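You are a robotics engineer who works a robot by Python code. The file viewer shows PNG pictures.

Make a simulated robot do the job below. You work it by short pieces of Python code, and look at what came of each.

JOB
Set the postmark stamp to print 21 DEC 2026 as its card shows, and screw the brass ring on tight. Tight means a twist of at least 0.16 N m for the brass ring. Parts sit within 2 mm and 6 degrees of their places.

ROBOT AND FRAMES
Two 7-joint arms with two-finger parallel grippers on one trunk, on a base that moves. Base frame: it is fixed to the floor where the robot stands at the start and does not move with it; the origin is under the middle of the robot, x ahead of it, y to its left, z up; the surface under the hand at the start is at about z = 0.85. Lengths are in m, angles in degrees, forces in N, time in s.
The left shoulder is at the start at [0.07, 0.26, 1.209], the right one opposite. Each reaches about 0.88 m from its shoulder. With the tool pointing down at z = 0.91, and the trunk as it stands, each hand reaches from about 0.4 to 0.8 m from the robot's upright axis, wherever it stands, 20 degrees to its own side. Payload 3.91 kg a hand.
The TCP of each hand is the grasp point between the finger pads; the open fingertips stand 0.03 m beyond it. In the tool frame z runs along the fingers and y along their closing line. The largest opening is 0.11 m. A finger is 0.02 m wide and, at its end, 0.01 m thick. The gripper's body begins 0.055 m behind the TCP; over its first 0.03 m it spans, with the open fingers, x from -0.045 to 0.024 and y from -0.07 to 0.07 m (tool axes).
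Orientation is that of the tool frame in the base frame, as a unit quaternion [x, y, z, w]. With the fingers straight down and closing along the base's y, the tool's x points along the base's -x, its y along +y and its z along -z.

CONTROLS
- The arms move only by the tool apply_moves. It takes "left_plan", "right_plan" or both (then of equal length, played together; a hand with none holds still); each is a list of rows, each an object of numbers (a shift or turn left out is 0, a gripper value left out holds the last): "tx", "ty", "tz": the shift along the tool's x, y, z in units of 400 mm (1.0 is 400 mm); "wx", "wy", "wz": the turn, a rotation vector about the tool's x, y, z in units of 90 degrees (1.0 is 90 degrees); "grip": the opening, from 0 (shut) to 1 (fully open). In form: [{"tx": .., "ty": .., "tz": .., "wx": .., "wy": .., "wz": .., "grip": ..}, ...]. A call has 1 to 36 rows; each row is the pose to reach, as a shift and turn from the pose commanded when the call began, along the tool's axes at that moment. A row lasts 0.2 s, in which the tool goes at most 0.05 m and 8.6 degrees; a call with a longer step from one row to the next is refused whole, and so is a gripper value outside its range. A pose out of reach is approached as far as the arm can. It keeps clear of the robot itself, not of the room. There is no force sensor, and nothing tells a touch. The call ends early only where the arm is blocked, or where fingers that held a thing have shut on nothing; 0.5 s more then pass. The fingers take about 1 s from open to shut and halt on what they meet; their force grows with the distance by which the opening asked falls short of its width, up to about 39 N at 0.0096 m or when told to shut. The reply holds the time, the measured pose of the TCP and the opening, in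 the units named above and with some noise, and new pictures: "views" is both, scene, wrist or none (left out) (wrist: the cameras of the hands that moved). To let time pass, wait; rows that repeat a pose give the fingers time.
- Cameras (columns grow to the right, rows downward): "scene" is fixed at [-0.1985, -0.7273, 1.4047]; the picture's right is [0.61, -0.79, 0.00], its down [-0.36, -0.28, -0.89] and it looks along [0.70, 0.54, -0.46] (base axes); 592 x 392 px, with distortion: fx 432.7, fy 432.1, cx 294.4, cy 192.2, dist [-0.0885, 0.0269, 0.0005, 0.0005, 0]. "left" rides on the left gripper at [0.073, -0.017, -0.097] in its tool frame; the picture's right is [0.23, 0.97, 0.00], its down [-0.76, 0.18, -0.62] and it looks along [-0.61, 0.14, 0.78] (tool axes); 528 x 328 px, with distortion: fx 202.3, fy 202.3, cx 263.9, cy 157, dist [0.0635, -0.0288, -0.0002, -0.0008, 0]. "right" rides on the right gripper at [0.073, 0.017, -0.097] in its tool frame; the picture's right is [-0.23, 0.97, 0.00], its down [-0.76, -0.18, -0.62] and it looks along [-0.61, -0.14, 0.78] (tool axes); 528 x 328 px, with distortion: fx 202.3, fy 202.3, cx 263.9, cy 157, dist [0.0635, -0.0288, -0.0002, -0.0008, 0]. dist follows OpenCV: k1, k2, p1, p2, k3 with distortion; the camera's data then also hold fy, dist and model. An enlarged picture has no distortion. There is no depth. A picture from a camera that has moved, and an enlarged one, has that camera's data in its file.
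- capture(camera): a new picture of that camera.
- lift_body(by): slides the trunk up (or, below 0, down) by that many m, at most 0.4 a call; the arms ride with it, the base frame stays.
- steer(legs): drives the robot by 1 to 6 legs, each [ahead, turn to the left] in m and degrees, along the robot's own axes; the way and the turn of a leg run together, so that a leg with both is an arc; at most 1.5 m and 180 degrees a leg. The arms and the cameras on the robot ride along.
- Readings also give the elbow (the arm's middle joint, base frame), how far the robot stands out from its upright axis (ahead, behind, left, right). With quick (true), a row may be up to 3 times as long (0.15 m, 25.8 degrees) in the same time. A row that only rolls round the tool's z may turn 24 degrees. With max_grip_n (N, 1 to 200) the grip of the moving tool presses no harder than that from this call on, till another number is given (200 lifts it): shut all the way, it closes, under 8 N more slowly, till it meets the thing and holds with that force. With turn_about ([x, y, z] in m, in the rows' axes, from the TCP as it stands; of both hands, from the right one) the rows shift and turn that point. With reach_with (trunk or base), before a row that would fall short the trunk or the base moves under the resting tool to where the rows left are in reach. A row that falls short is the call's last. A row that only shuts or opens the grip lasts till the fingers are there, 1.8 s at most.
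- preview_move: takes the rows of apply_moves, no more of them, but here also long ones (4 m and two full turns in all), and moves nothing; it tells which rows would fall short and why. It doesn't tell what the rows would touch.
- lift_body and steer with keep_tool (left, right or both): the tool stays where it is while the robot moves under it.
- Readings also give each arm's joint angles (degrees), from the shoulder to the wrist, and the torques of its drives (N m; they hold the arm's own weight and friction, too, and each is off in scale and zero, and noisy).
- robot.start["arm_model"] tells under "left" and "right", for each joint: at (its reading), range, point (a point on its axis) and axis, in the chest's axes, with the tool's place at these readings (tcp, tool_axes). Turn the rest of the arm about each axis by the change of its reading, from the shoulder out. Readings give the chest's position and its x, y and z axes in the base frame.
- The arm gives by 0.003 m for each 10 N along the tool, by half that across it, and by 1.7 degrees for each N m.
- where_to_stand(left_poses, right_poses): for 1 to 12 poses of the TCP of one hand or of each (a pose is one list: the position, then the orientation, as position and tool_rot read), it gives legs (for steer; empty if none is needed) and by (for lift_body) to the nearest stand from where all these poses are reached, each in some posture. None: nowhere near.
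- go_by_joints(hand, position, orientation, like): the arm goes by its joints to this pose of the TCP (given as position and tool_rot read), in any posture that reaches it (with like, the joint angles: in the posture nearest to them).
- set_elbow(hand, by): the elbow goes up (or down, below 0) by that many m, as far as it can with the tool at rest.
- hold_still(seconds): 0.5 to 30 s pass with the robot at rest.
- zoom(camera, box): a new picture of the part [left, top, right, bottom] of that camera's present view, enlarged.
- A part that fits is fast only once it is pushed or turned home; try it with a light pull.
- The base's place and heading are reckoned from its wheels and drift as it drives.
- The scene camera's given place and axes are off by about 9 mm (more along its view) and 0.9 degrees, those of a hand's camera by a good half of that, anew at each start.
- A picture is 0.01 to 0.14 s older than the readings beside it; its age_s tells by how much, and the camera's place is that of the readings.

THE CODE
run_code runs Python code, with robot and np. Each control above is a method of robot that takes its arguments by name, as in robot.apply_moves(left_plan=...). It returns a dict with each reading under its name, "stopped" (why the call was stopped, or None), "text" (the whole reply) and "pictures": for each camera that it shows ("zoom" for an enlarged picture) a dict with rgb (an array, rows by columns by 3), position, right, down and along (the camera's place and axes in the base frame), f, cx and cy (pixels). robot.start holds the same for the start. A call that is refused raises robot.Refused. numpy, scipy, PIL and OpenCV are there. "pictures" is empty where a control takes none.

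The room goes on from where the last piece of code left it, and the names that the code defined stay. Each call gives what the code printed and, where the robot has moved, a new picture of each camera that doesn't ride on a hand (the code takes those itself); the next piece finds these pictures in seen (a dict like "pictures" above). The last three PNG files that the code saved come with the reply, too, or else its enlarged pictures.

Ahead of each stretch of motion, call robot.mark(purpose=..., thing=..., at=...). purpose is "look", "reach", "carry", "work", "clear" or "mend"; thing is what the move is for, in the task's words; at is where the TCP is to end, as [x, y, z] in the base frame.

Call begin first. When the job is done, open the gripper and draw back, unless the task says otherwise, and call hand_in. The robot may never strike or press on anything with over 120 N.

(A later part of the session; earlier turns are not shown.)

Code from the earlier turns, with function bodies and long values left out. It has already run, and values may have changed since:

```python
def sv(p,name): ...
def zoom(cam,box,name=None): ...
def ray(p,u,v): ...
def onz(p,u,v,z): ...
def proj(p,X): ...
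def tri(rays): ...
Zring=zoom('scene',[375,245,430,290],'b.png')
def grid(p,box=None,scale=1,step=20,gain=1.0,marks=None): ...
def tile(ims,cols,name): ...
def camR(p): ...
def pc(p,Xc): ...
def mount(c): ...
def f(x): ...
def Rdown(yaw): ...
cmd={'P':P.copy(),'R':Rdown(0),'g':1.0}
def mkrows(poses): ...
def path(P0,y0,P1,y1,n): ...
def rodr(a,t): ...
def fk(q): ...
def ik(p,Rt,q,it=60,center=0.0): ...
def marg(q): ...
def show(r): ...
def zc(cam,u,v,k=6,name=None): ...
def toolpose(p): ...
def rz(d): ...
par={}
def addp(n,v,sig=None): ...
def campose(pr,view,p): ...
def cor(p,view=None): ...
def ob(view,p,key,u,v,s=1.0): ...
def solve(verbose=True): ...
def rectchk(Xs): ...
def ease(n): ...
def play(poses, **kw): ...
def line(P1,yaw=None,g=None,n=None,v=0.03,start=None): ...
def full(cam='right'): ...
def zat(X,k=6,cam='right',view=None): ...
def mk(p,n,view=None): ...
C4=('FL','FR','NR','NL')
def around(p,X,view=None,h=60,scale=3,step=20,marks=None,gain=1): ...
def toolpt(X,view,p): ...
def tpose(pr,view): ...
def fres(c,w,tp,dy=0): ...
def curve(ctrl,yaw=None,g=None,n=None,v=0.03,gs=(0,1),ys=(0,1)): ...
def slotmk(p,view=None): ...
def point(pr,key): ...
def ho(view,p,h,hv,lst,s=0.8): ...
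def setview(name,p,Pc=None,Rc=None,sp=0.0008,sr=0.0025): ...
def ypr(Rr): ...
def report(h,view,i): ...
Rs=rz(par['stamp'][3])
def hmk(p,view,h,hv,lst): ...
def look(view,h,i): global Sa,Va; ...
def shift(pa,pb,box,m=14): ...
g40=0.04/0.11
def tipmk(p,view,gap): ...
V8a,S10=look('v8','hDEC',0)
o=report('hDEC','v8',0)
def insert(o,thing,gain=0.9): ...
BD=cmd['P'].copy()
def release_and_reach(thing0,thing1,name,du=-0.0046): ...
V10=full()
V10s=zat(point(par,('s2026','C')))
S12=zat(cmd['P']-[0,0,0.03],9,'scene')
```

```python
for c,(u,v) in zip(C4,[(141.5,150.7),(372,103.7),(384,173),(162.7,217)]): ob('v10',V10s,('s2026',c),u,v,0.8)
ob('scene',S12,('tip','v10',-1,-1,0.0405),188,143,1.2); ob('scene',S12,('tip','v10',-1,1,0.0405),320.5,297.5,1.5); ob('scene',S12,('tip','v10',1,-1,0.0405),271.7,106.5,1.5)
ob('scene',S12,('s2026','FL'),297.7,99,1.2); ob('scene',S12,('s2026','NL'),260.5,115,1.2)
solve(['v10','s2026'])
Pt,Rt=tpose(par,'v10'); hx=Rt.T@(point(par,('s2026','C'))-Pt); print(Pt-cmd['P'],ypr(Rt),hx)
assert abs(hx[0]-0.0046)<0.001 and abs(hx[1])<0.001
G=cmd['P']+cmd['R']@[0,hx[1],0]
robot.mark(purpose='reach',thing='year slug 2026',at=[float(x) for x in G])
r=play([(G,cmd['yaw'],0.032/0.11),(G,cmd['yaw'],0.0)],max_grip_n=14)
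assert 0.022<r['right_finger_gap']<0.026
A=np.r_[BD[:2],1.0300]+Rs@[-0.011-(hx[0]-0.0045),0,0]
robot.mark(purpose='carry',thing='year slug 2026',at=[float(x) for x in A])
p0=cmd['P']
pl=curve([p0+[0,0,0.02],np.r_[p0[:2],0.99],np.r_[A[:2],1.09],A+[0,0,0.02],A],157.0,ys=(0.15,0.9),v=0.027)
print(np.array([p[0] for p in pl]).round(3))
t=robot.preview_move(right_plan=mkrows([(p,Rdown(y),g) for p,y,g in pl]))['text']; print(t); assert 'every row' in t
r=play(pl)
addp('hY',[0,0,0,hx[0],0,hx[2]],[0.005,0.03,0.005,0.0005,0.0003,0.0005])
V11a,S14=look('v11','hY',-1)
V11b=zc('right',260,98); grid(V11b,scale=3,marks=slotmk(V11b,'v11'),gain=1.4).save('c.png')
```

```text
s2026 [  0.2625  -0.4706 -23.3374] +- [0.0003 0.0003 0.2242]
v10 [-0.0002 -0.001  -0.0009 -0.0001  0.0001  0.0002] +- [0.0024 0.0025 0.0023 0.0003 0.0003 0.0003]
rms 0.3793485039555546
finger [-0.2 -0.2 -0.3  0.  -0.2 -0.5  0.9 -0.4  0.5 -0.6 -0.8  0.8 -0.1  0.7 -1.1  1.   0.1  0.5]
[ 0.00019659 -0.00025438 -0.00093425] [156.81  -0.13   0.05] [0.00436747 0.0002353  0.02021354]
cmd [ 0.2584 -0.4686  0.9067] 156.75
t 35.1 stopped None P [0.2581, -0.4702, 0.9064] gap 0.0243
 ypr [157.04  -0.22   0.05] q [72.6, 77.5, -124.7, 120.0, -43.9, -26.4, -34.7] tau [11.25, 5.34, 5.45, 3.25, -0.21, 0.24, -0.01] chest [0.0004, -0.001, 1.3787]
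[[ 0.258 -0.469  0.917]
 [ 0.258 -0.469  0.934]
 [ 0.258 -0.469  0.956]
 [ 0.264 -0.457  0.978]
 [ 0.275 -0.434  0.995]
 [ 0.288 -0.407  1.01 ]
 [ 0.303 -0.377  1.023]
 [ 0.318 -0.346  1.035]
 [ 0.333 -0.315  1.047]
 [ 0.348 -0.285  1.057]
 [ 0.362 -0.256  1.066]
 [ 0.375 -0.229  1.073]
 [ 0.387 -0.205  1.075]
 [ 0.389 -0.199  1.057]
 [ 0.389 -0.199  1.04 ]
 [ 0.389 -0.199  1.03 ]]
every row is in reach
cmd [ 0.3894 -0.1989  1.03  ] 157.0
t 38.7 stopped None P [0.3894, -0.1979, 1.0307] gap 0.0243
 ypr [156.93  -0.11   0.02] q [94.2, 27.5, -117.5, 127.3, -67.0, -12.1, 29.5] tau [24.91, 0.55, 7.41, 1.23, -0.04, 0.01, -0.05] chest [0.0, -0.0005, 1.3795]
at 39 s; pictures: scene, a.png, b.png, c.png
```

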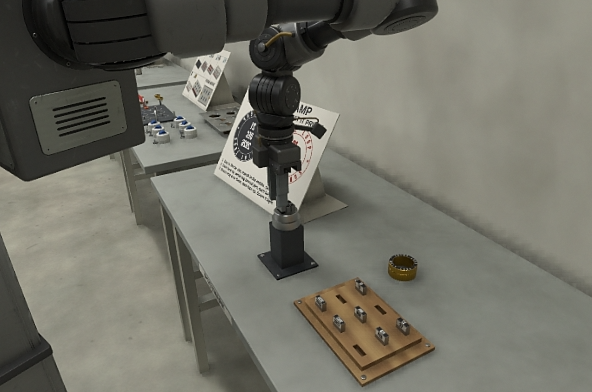

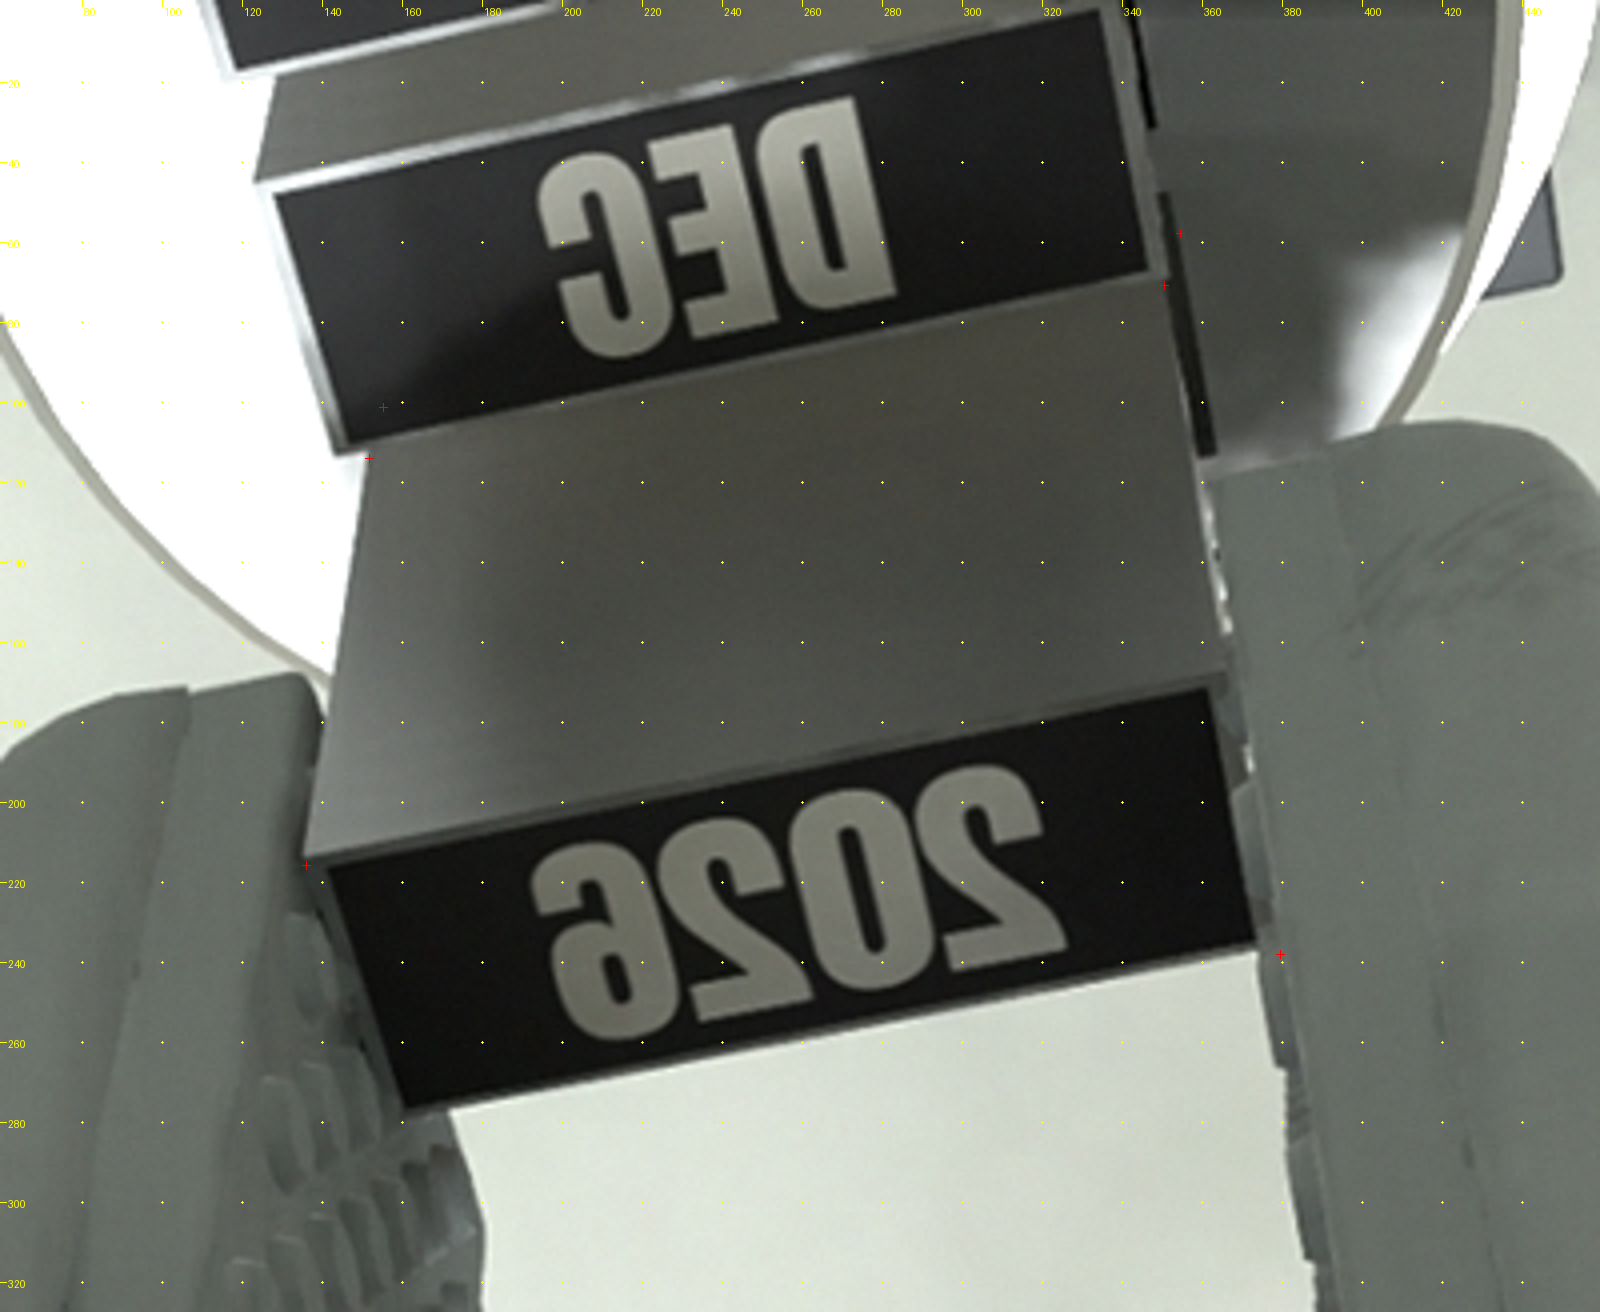

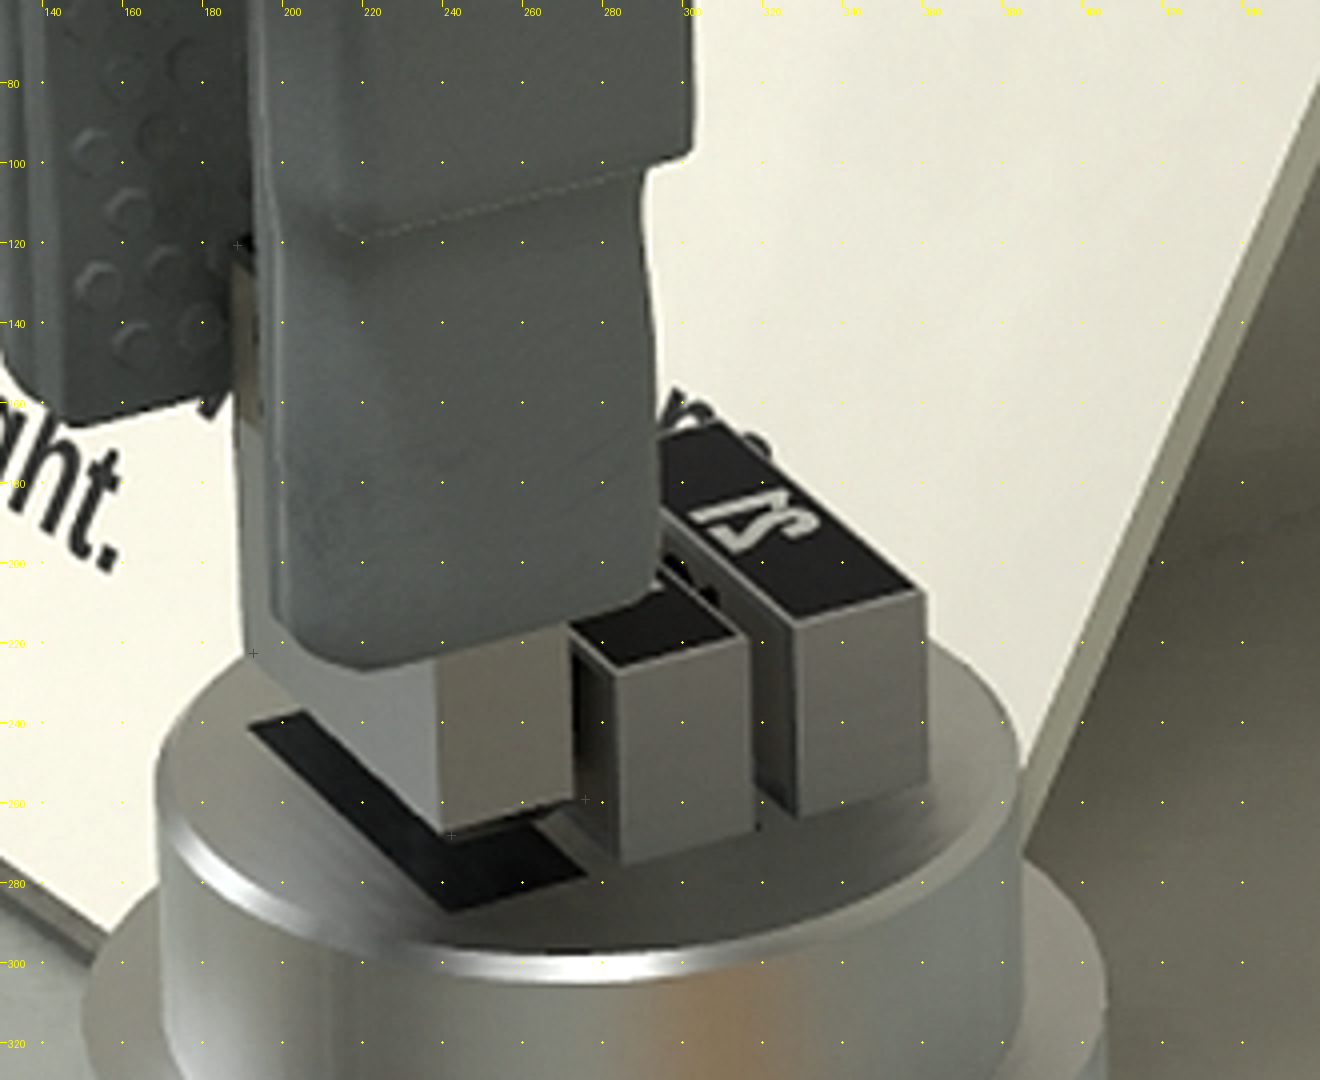

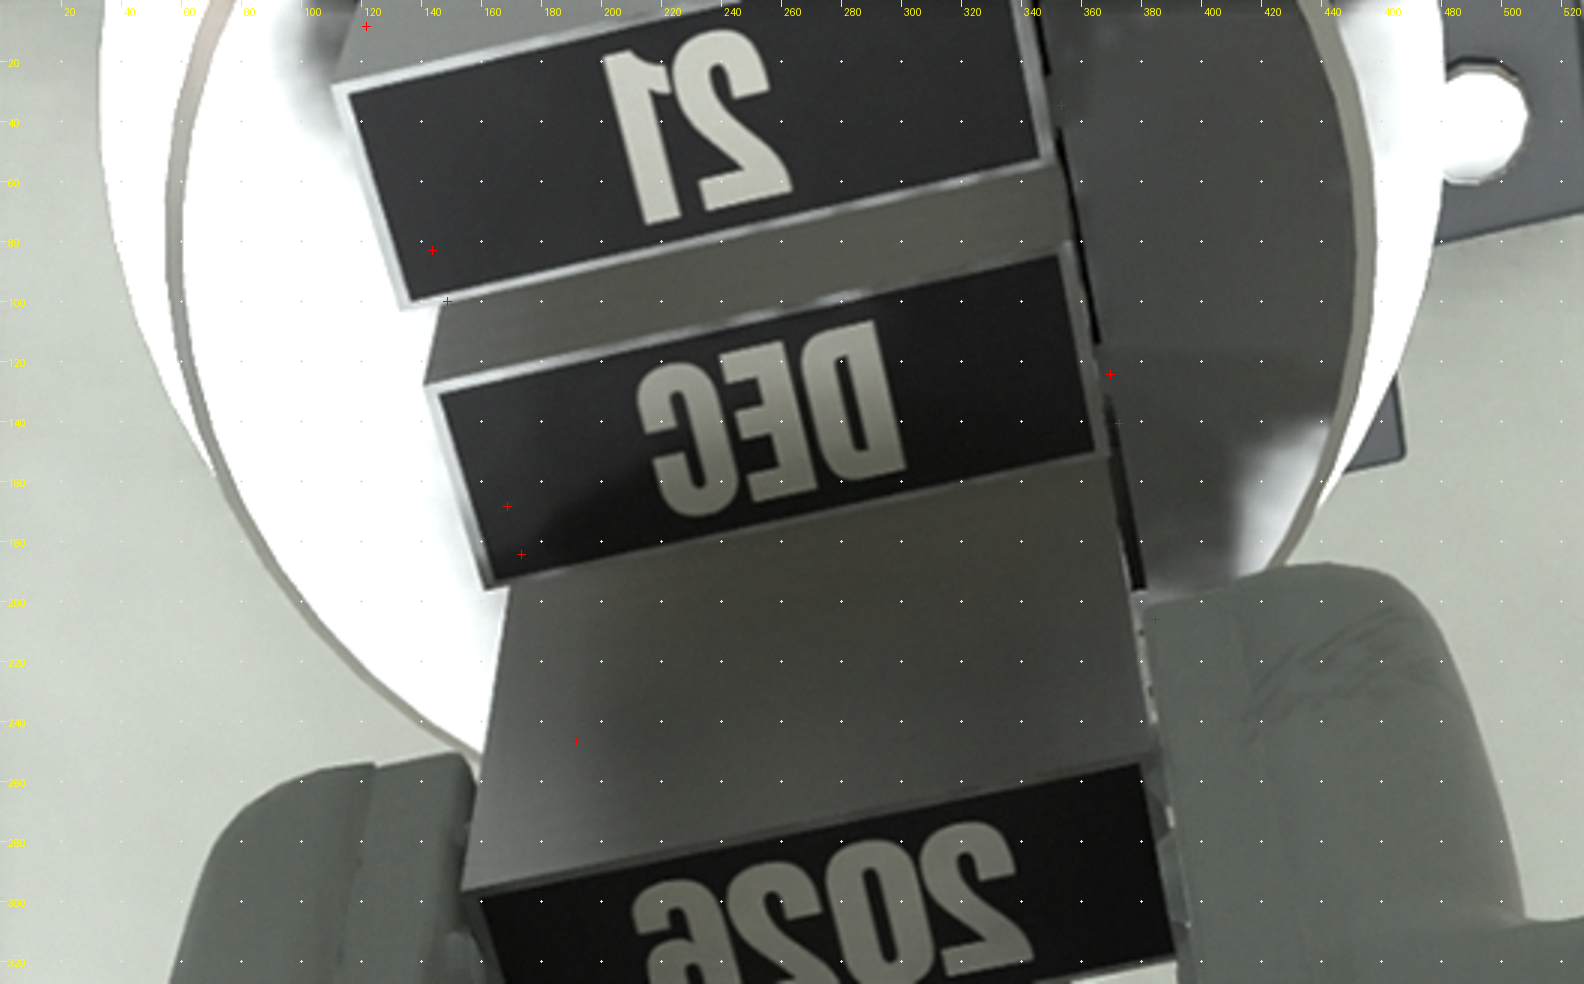

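```python
ob('v11',V11a,('slot',0,'NR'),348.7,31.2,0.8); ob('v11',V11a,('slot',-1,'FR'),351.7,47,0.8); ob('v11',V11a,('slot',-1,'NR'),363.7,113,0.8)
ob('v11',V11b,('slot',1,'NR'),350,24,0.8); ob('v11',V11b,'st_NR',491,41.5,1.5)
ho('v11',V11a,'hY','v11',[('FL',0,135.3,213.5),('FR',0,366.5,166.7)])
ho('scene',S14,'hY','v11',[('NL',1,190,221.7),('NR',1,239.5,267.5),('FR',1,273,258.7),('NL',0,187,120)],1.0)
ob('scene',S14,('tip','v11',-1,-1,0.0243),147.5,166.5,1.5)
solve(['hY','v11']); o=report('hY','v11',-1)
assert np.abs(o[0][:2]).max()<0.0012
r=insert(o,'year slug 2026')
V12a,S15=look('v12','hY',-1)
```

```text
hY [-0.0009  0.0031  0.0023  0.0046 -0.      0.0203] +- [0.0044 0.0075 0.0037 0.0001 0.0001 0.0003]
v11 [ 0.0016 -0.0003 -0.0001 -0.0012 -0.0004  0.0008] +- [0.0021 0.0019 0.0023 0.0003 0.0004 0.0004]
rms 0.3761377263208921
finger [-0.3 -0.1 -0.3  0.  -0.2 -0.5  0.9 -0.4  0.5 -0.6 -0.9  0.8 -0.1  0.7 -1.1  1.1  0.1  0.5]
tool-cmd mm [-0.4   1.03  0.15] [156.89  -0.13  -0.06]
bottom [-0.36  0.26  5.01] top [-0.38  0.25 31.25] slug ypr [156.76   0.05  -0.01] slot yaw 156.91887728752656
cmd [ 0.3896 -0.1992  1.009 ] 157.0
t 40.3 stopped None P [0.3899, -0.1999, 1.0102] gap 0.0243
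 ypr [156.93  -0.14  -0.09] q [91.4, 27.5, -118.2, 125.3, -66.1, -14.4, 27.5] tau [22.83, -0.18, 6.09, 0.68, -0.1, -0.16, -0.07] chest [-0.0004, -0.0006, 1.3796]
at 40 s; pictures: scene, a.png, b.png
```

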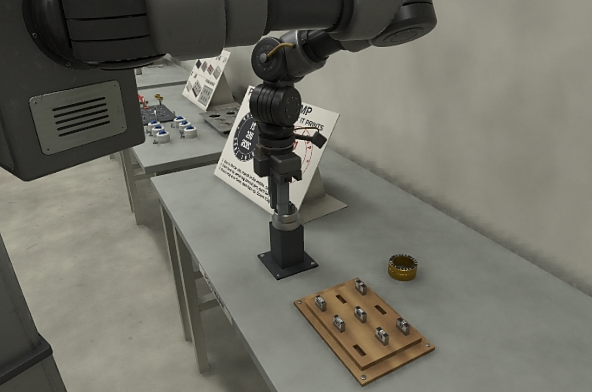

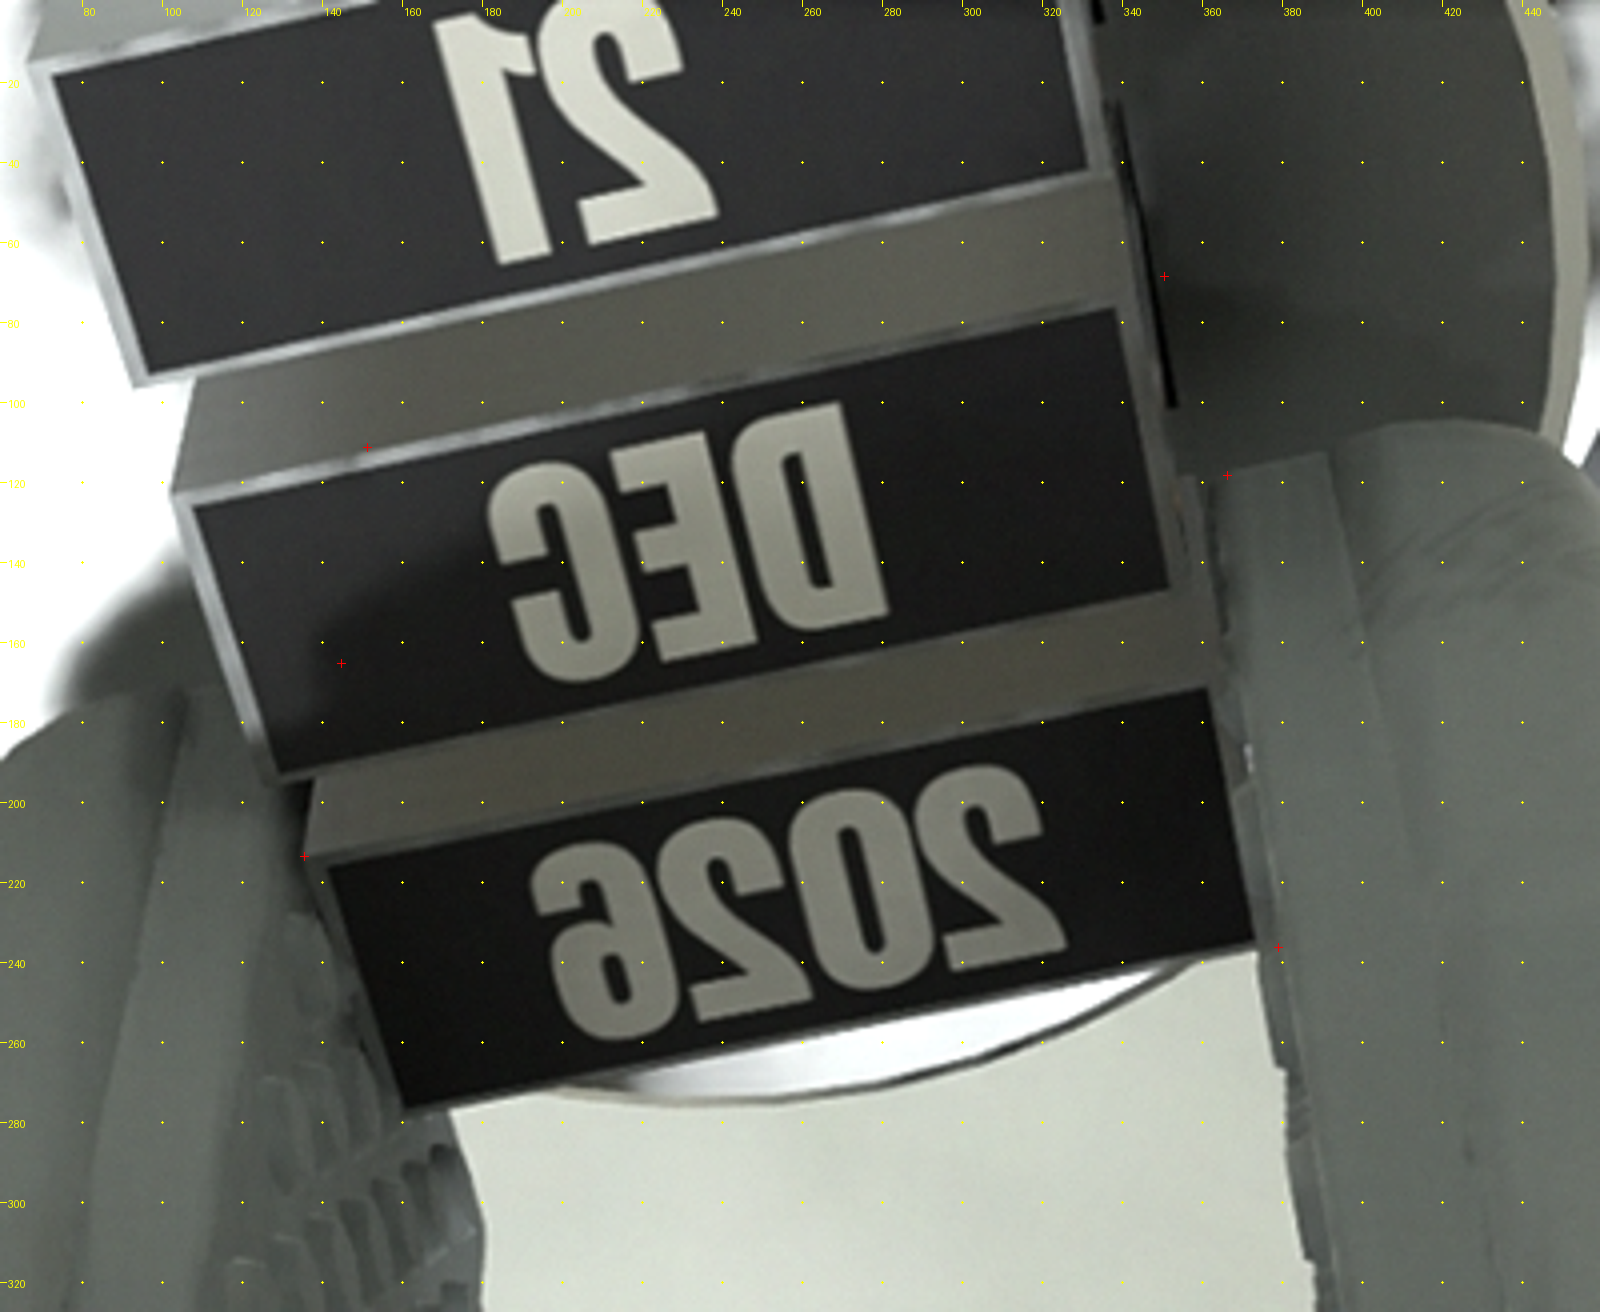

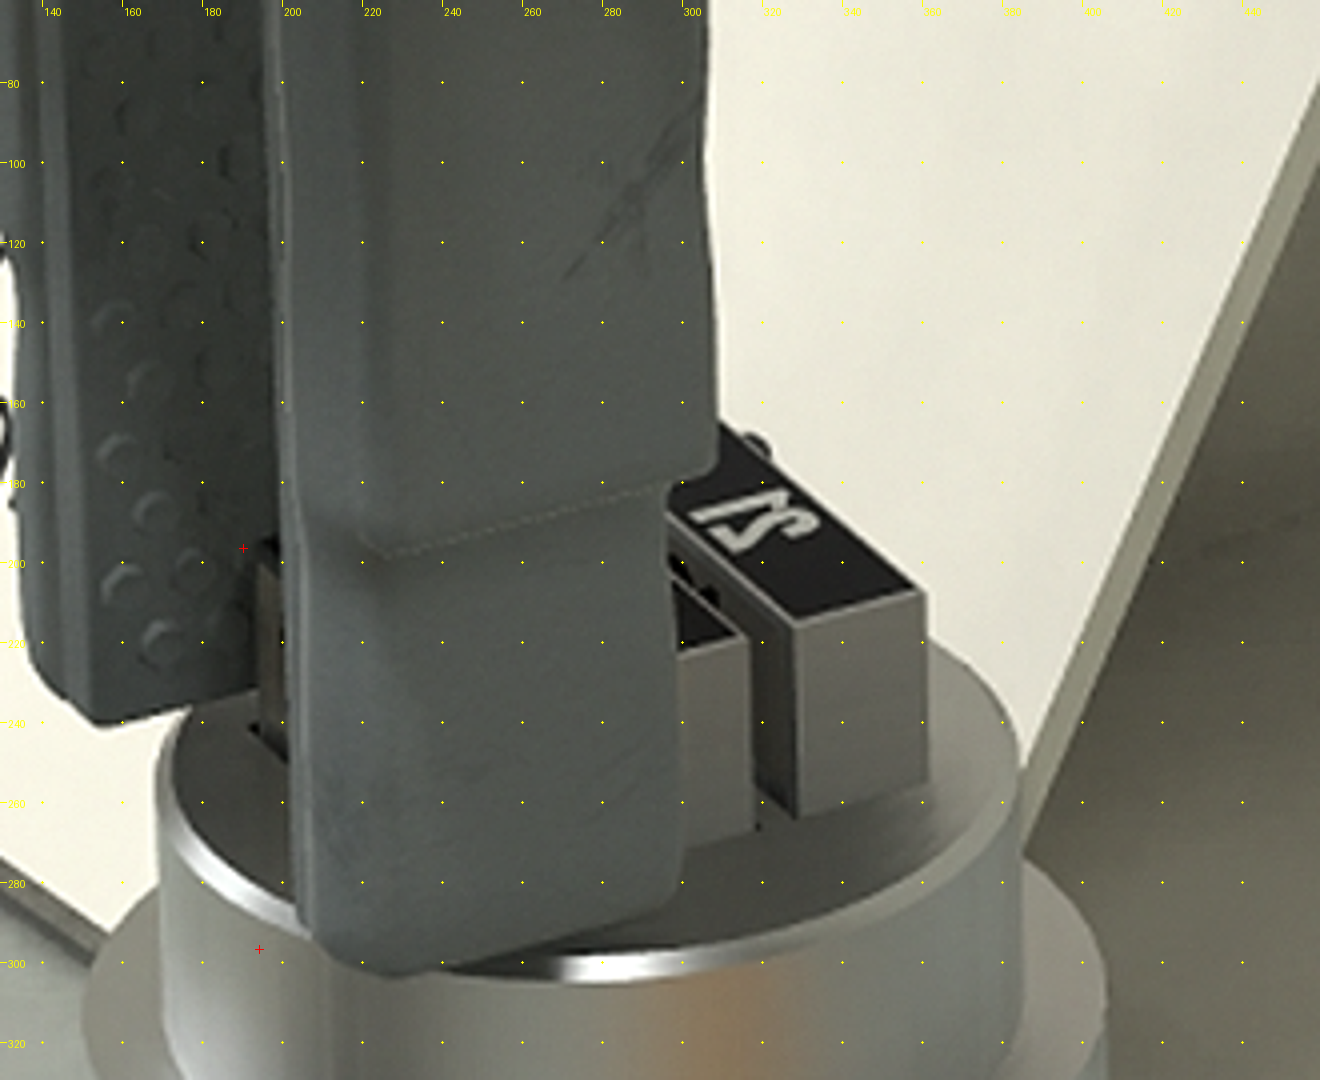

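```python
SR=zat(par['ring']-[0,0,0.012],10,'scene')
def circ(c,r_,n=24): a=np.linspace(0,2*np.pi,n,endpoint=False); return np.array(c)+np.c_[r_*np.cos(a),r_*np.sin(a),0*a]
print(par['ring'])
pc_=cor(Zring,'scene'); c=par['ring']
for u,v in [(197,114),(401,189)]:
    d=onz(pc_,u,v,c[2])-c; print(np.degrees(np.arctan2(d[1],d[0])),np.linalg.norm(d))
grid(SR,scale=3,marks=proj(cor(SR,'scene'),np.vstack([circ(c,0.031),circ(c,0.0225),circ(c-[0,0,0.028],0.032)]))).save('a.png')
SS=zc('scene',287,215,10); cs=par['stamp'][:3]
grid(SS,scale=3,marks=proj(cor(SS,'scene'),np.vstack([circ(cs,0.024),circ(cs-[0,0,0.016],0.025),circ(cs-[0,0,0.016],0.03)]))).save('b.png')
```

```text
[ 0.51489628 -0.42408083  0.87800055]
93.97144692432123 0.026590878355054373
-91.23581281589789 0.0259462431504735
at 40 s; pictures: a.png, b.png
```

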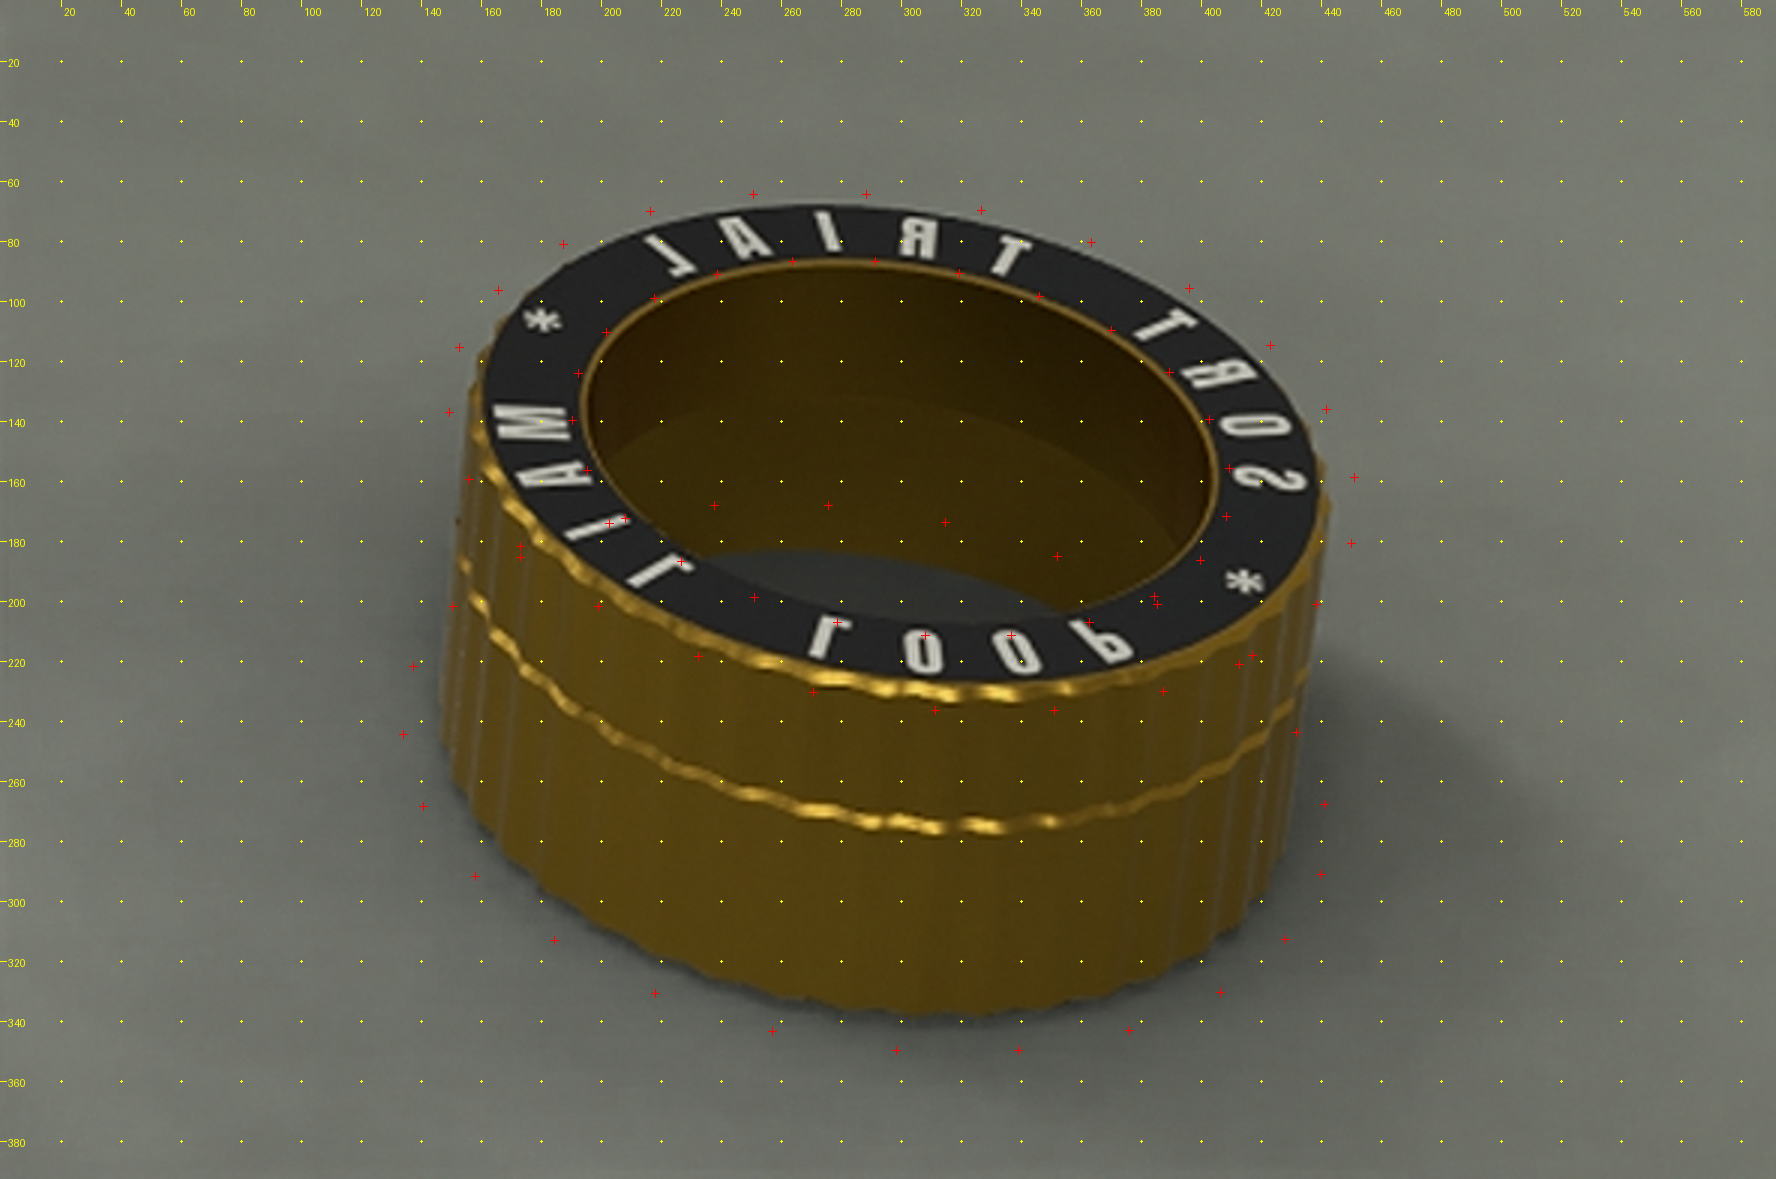

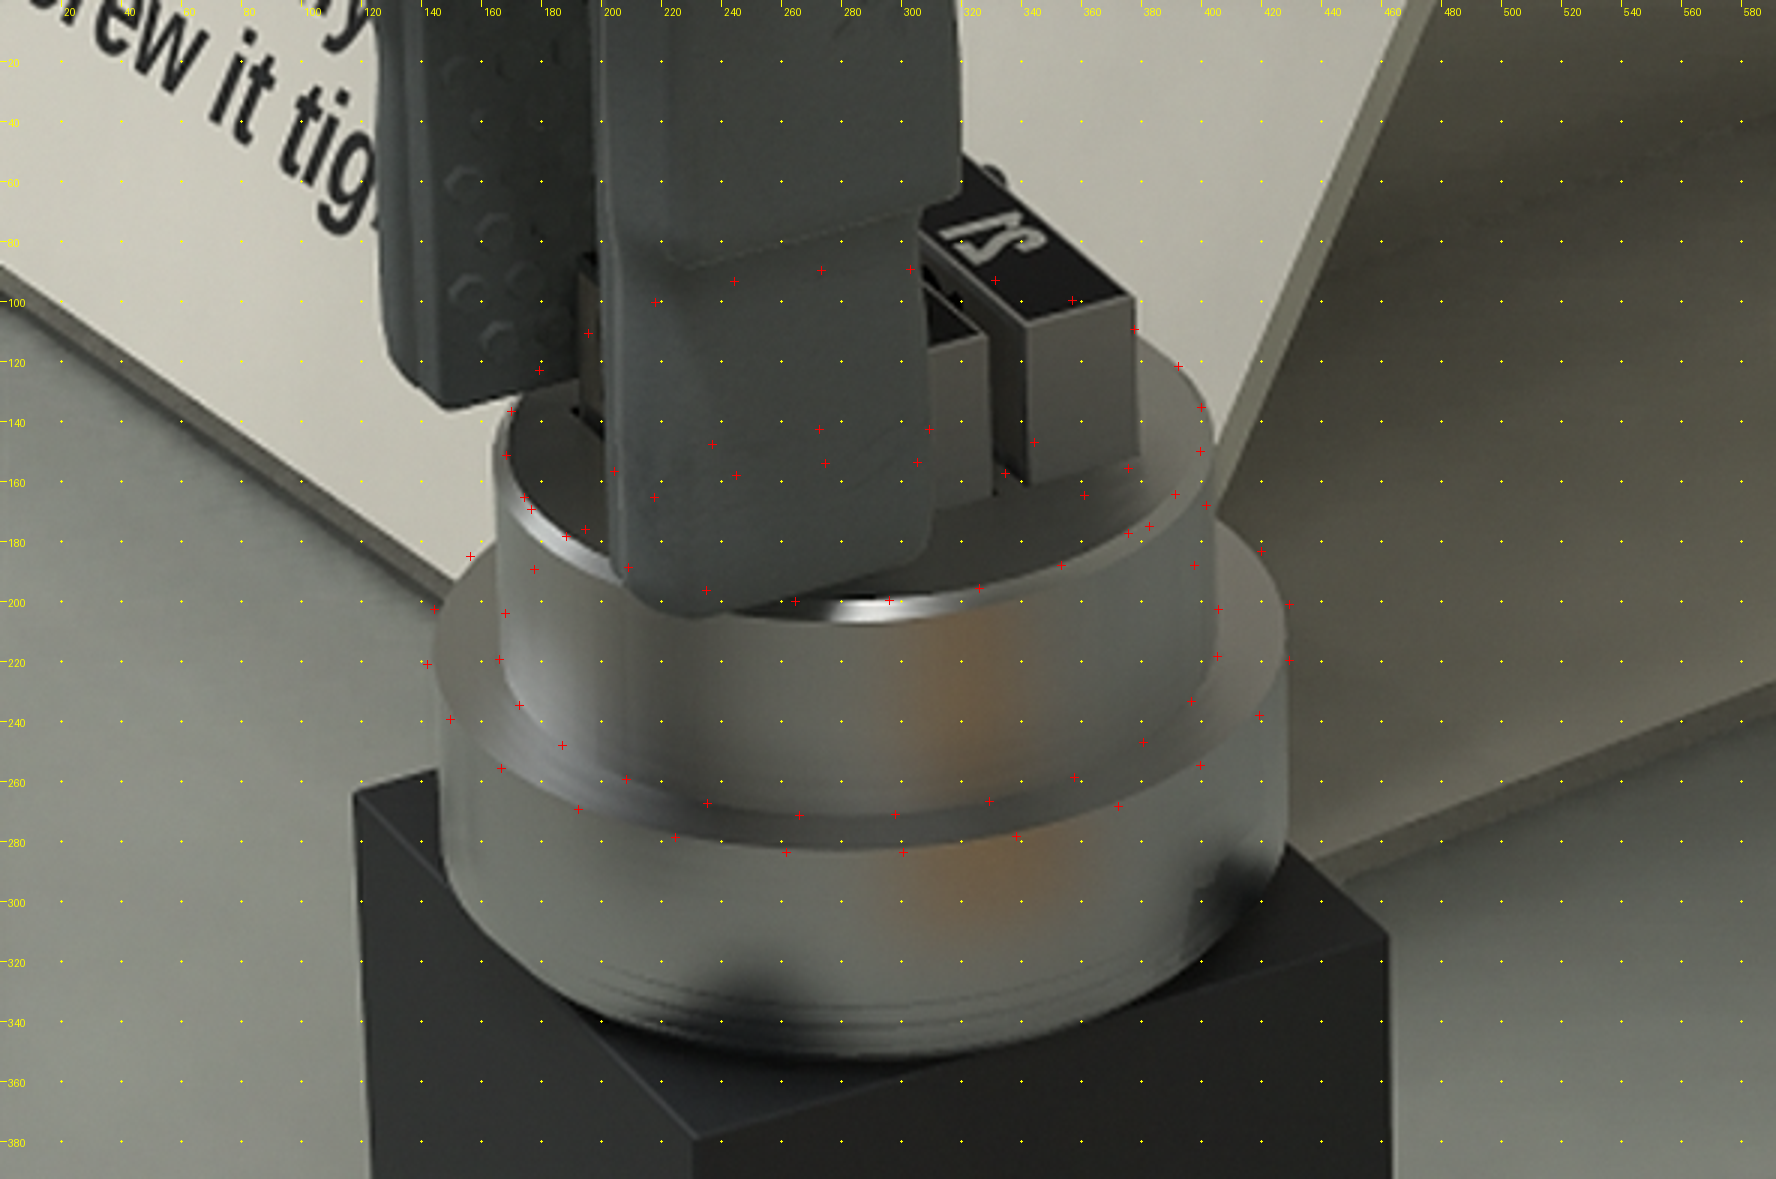

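```python
p0=cmd['P']+[0,0,0.002]
robot.mark(purpose='clear',thing='year slug 2026',at=[float(x) for x in p0])
play([(p0,cmd['yaw'],None),(p0,cmd['yaw'],g40)])
GR=np.array([0.5150,-0.4238,0.8885])
pl=curve([p0+[0,0,0.008],p0+[0,0,0.04],np.r_[GR[:2],1.0],GR+[0,0,0.035],GR],247,0.08/0.11,v=0.022,ys=(0.06,0.97),gs=(0,0.5))
# spread the turn evenly over the rows
n=len(pl); w=np.r_[0,3,6,[8]*(n-6),6,3,0]; w=np.cumsum(w)/w.sum()
pl=[(p,157+90*a,g) for (p,y,g),a in zip(pl,w)]
print(np.array([np.r_[p[0],p[1]] for p in pl]).round(3))
t=robot.preview_move(right_plan=mkrows([(p,Rdown(y),g) for p,y,g in pl]))['text']; print(t); assert 'every row' in t
robot.mark(purpose='reach',thing='brass ring',at=[float(x) for x in GR])
r=play(pl)
V13=full(); setview('v13',V13); V13r=zat(par['ring'],2.6); S16=zat(par['ring']-[0,0,0.012],8,'scene')
c=par['ring']
grid(V13r,scale=3,marks=proj(cor(V13r,'v13'),np.vstack([circ(c,0.0287),circ(c,0.0217)]))).save('a.png')
grid(S16,scale=3,marks=tipmk(S16,'v13',0.08)).save('b.png')
S17=zc('scene',288,204,9,'c.png')
```

```text
cmd [ 0.3896 -0.1992  1.011 ] 157.0
t 41.3 stopped None P [0.3892, -0.1989, 1.0114] gap 0.0402
 ypr [156.93   0.     0.  ] q [91.5, 27.4, -118.2, 125.4, -66.3, -14.4, 27.8] tau [25.15, 0.67, 7.02, 0.97, 0.04, 0.03, -0.02] chest [-0.0002, -0.0005, 1.3795]
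[[  0.39   -0.199   1.019 157.   ]
 [  0.39   -0.199   1.031 159.368]
 [  0.395  -0.208   1.041 164.105]
 [  0.405  -0.226   1.041 170.421]
 [  0.416  -0.246   1.038 176.737]
 [  0.428  -0.268   1.035 183.053]
 [  0.441  -0.291   1.03  189.368]
 [  0.455  -0.316   1.025 195.684]
 [  0.468  -0.34    1.018 202.   ]
 [  0.482  -0.365   1.01  208.316]
 [  0.495  -0.388   1.001 214.632]
 [  0.507  -0.409   0.988 220.947]
 [  0.514  -0.423   0.969 227.263]
 [  0.515  -0.424   0.946 233.579]
 [  0.515  -0.424   0.925 239.895]
 [  0.515  -0.424   0.909 244.632]
 [  0.515  -0.424   0.896 247.   ]
 [  0.515  -0.424   0.888 247.   ]]
every row is in reach
cmd [ 0.515  -0.4238  0.8885] 247.0
t 45.5 stopped None P [0.5157, -0.4232, 0.887] gap 0.0801
 ypr [-113.     -0.03   -0.16] q [80.4, 42.5, -126.2, 77.1, -47.0, 1.8, -119.3] tau [28.0, 2.5, 6.43, -0.15, 0.01, 0.03, -0.02] chest [-0.0001, -0.0007, 1.3795]
at 45 s; pictures: scene, a.png, b.png, c.png
```

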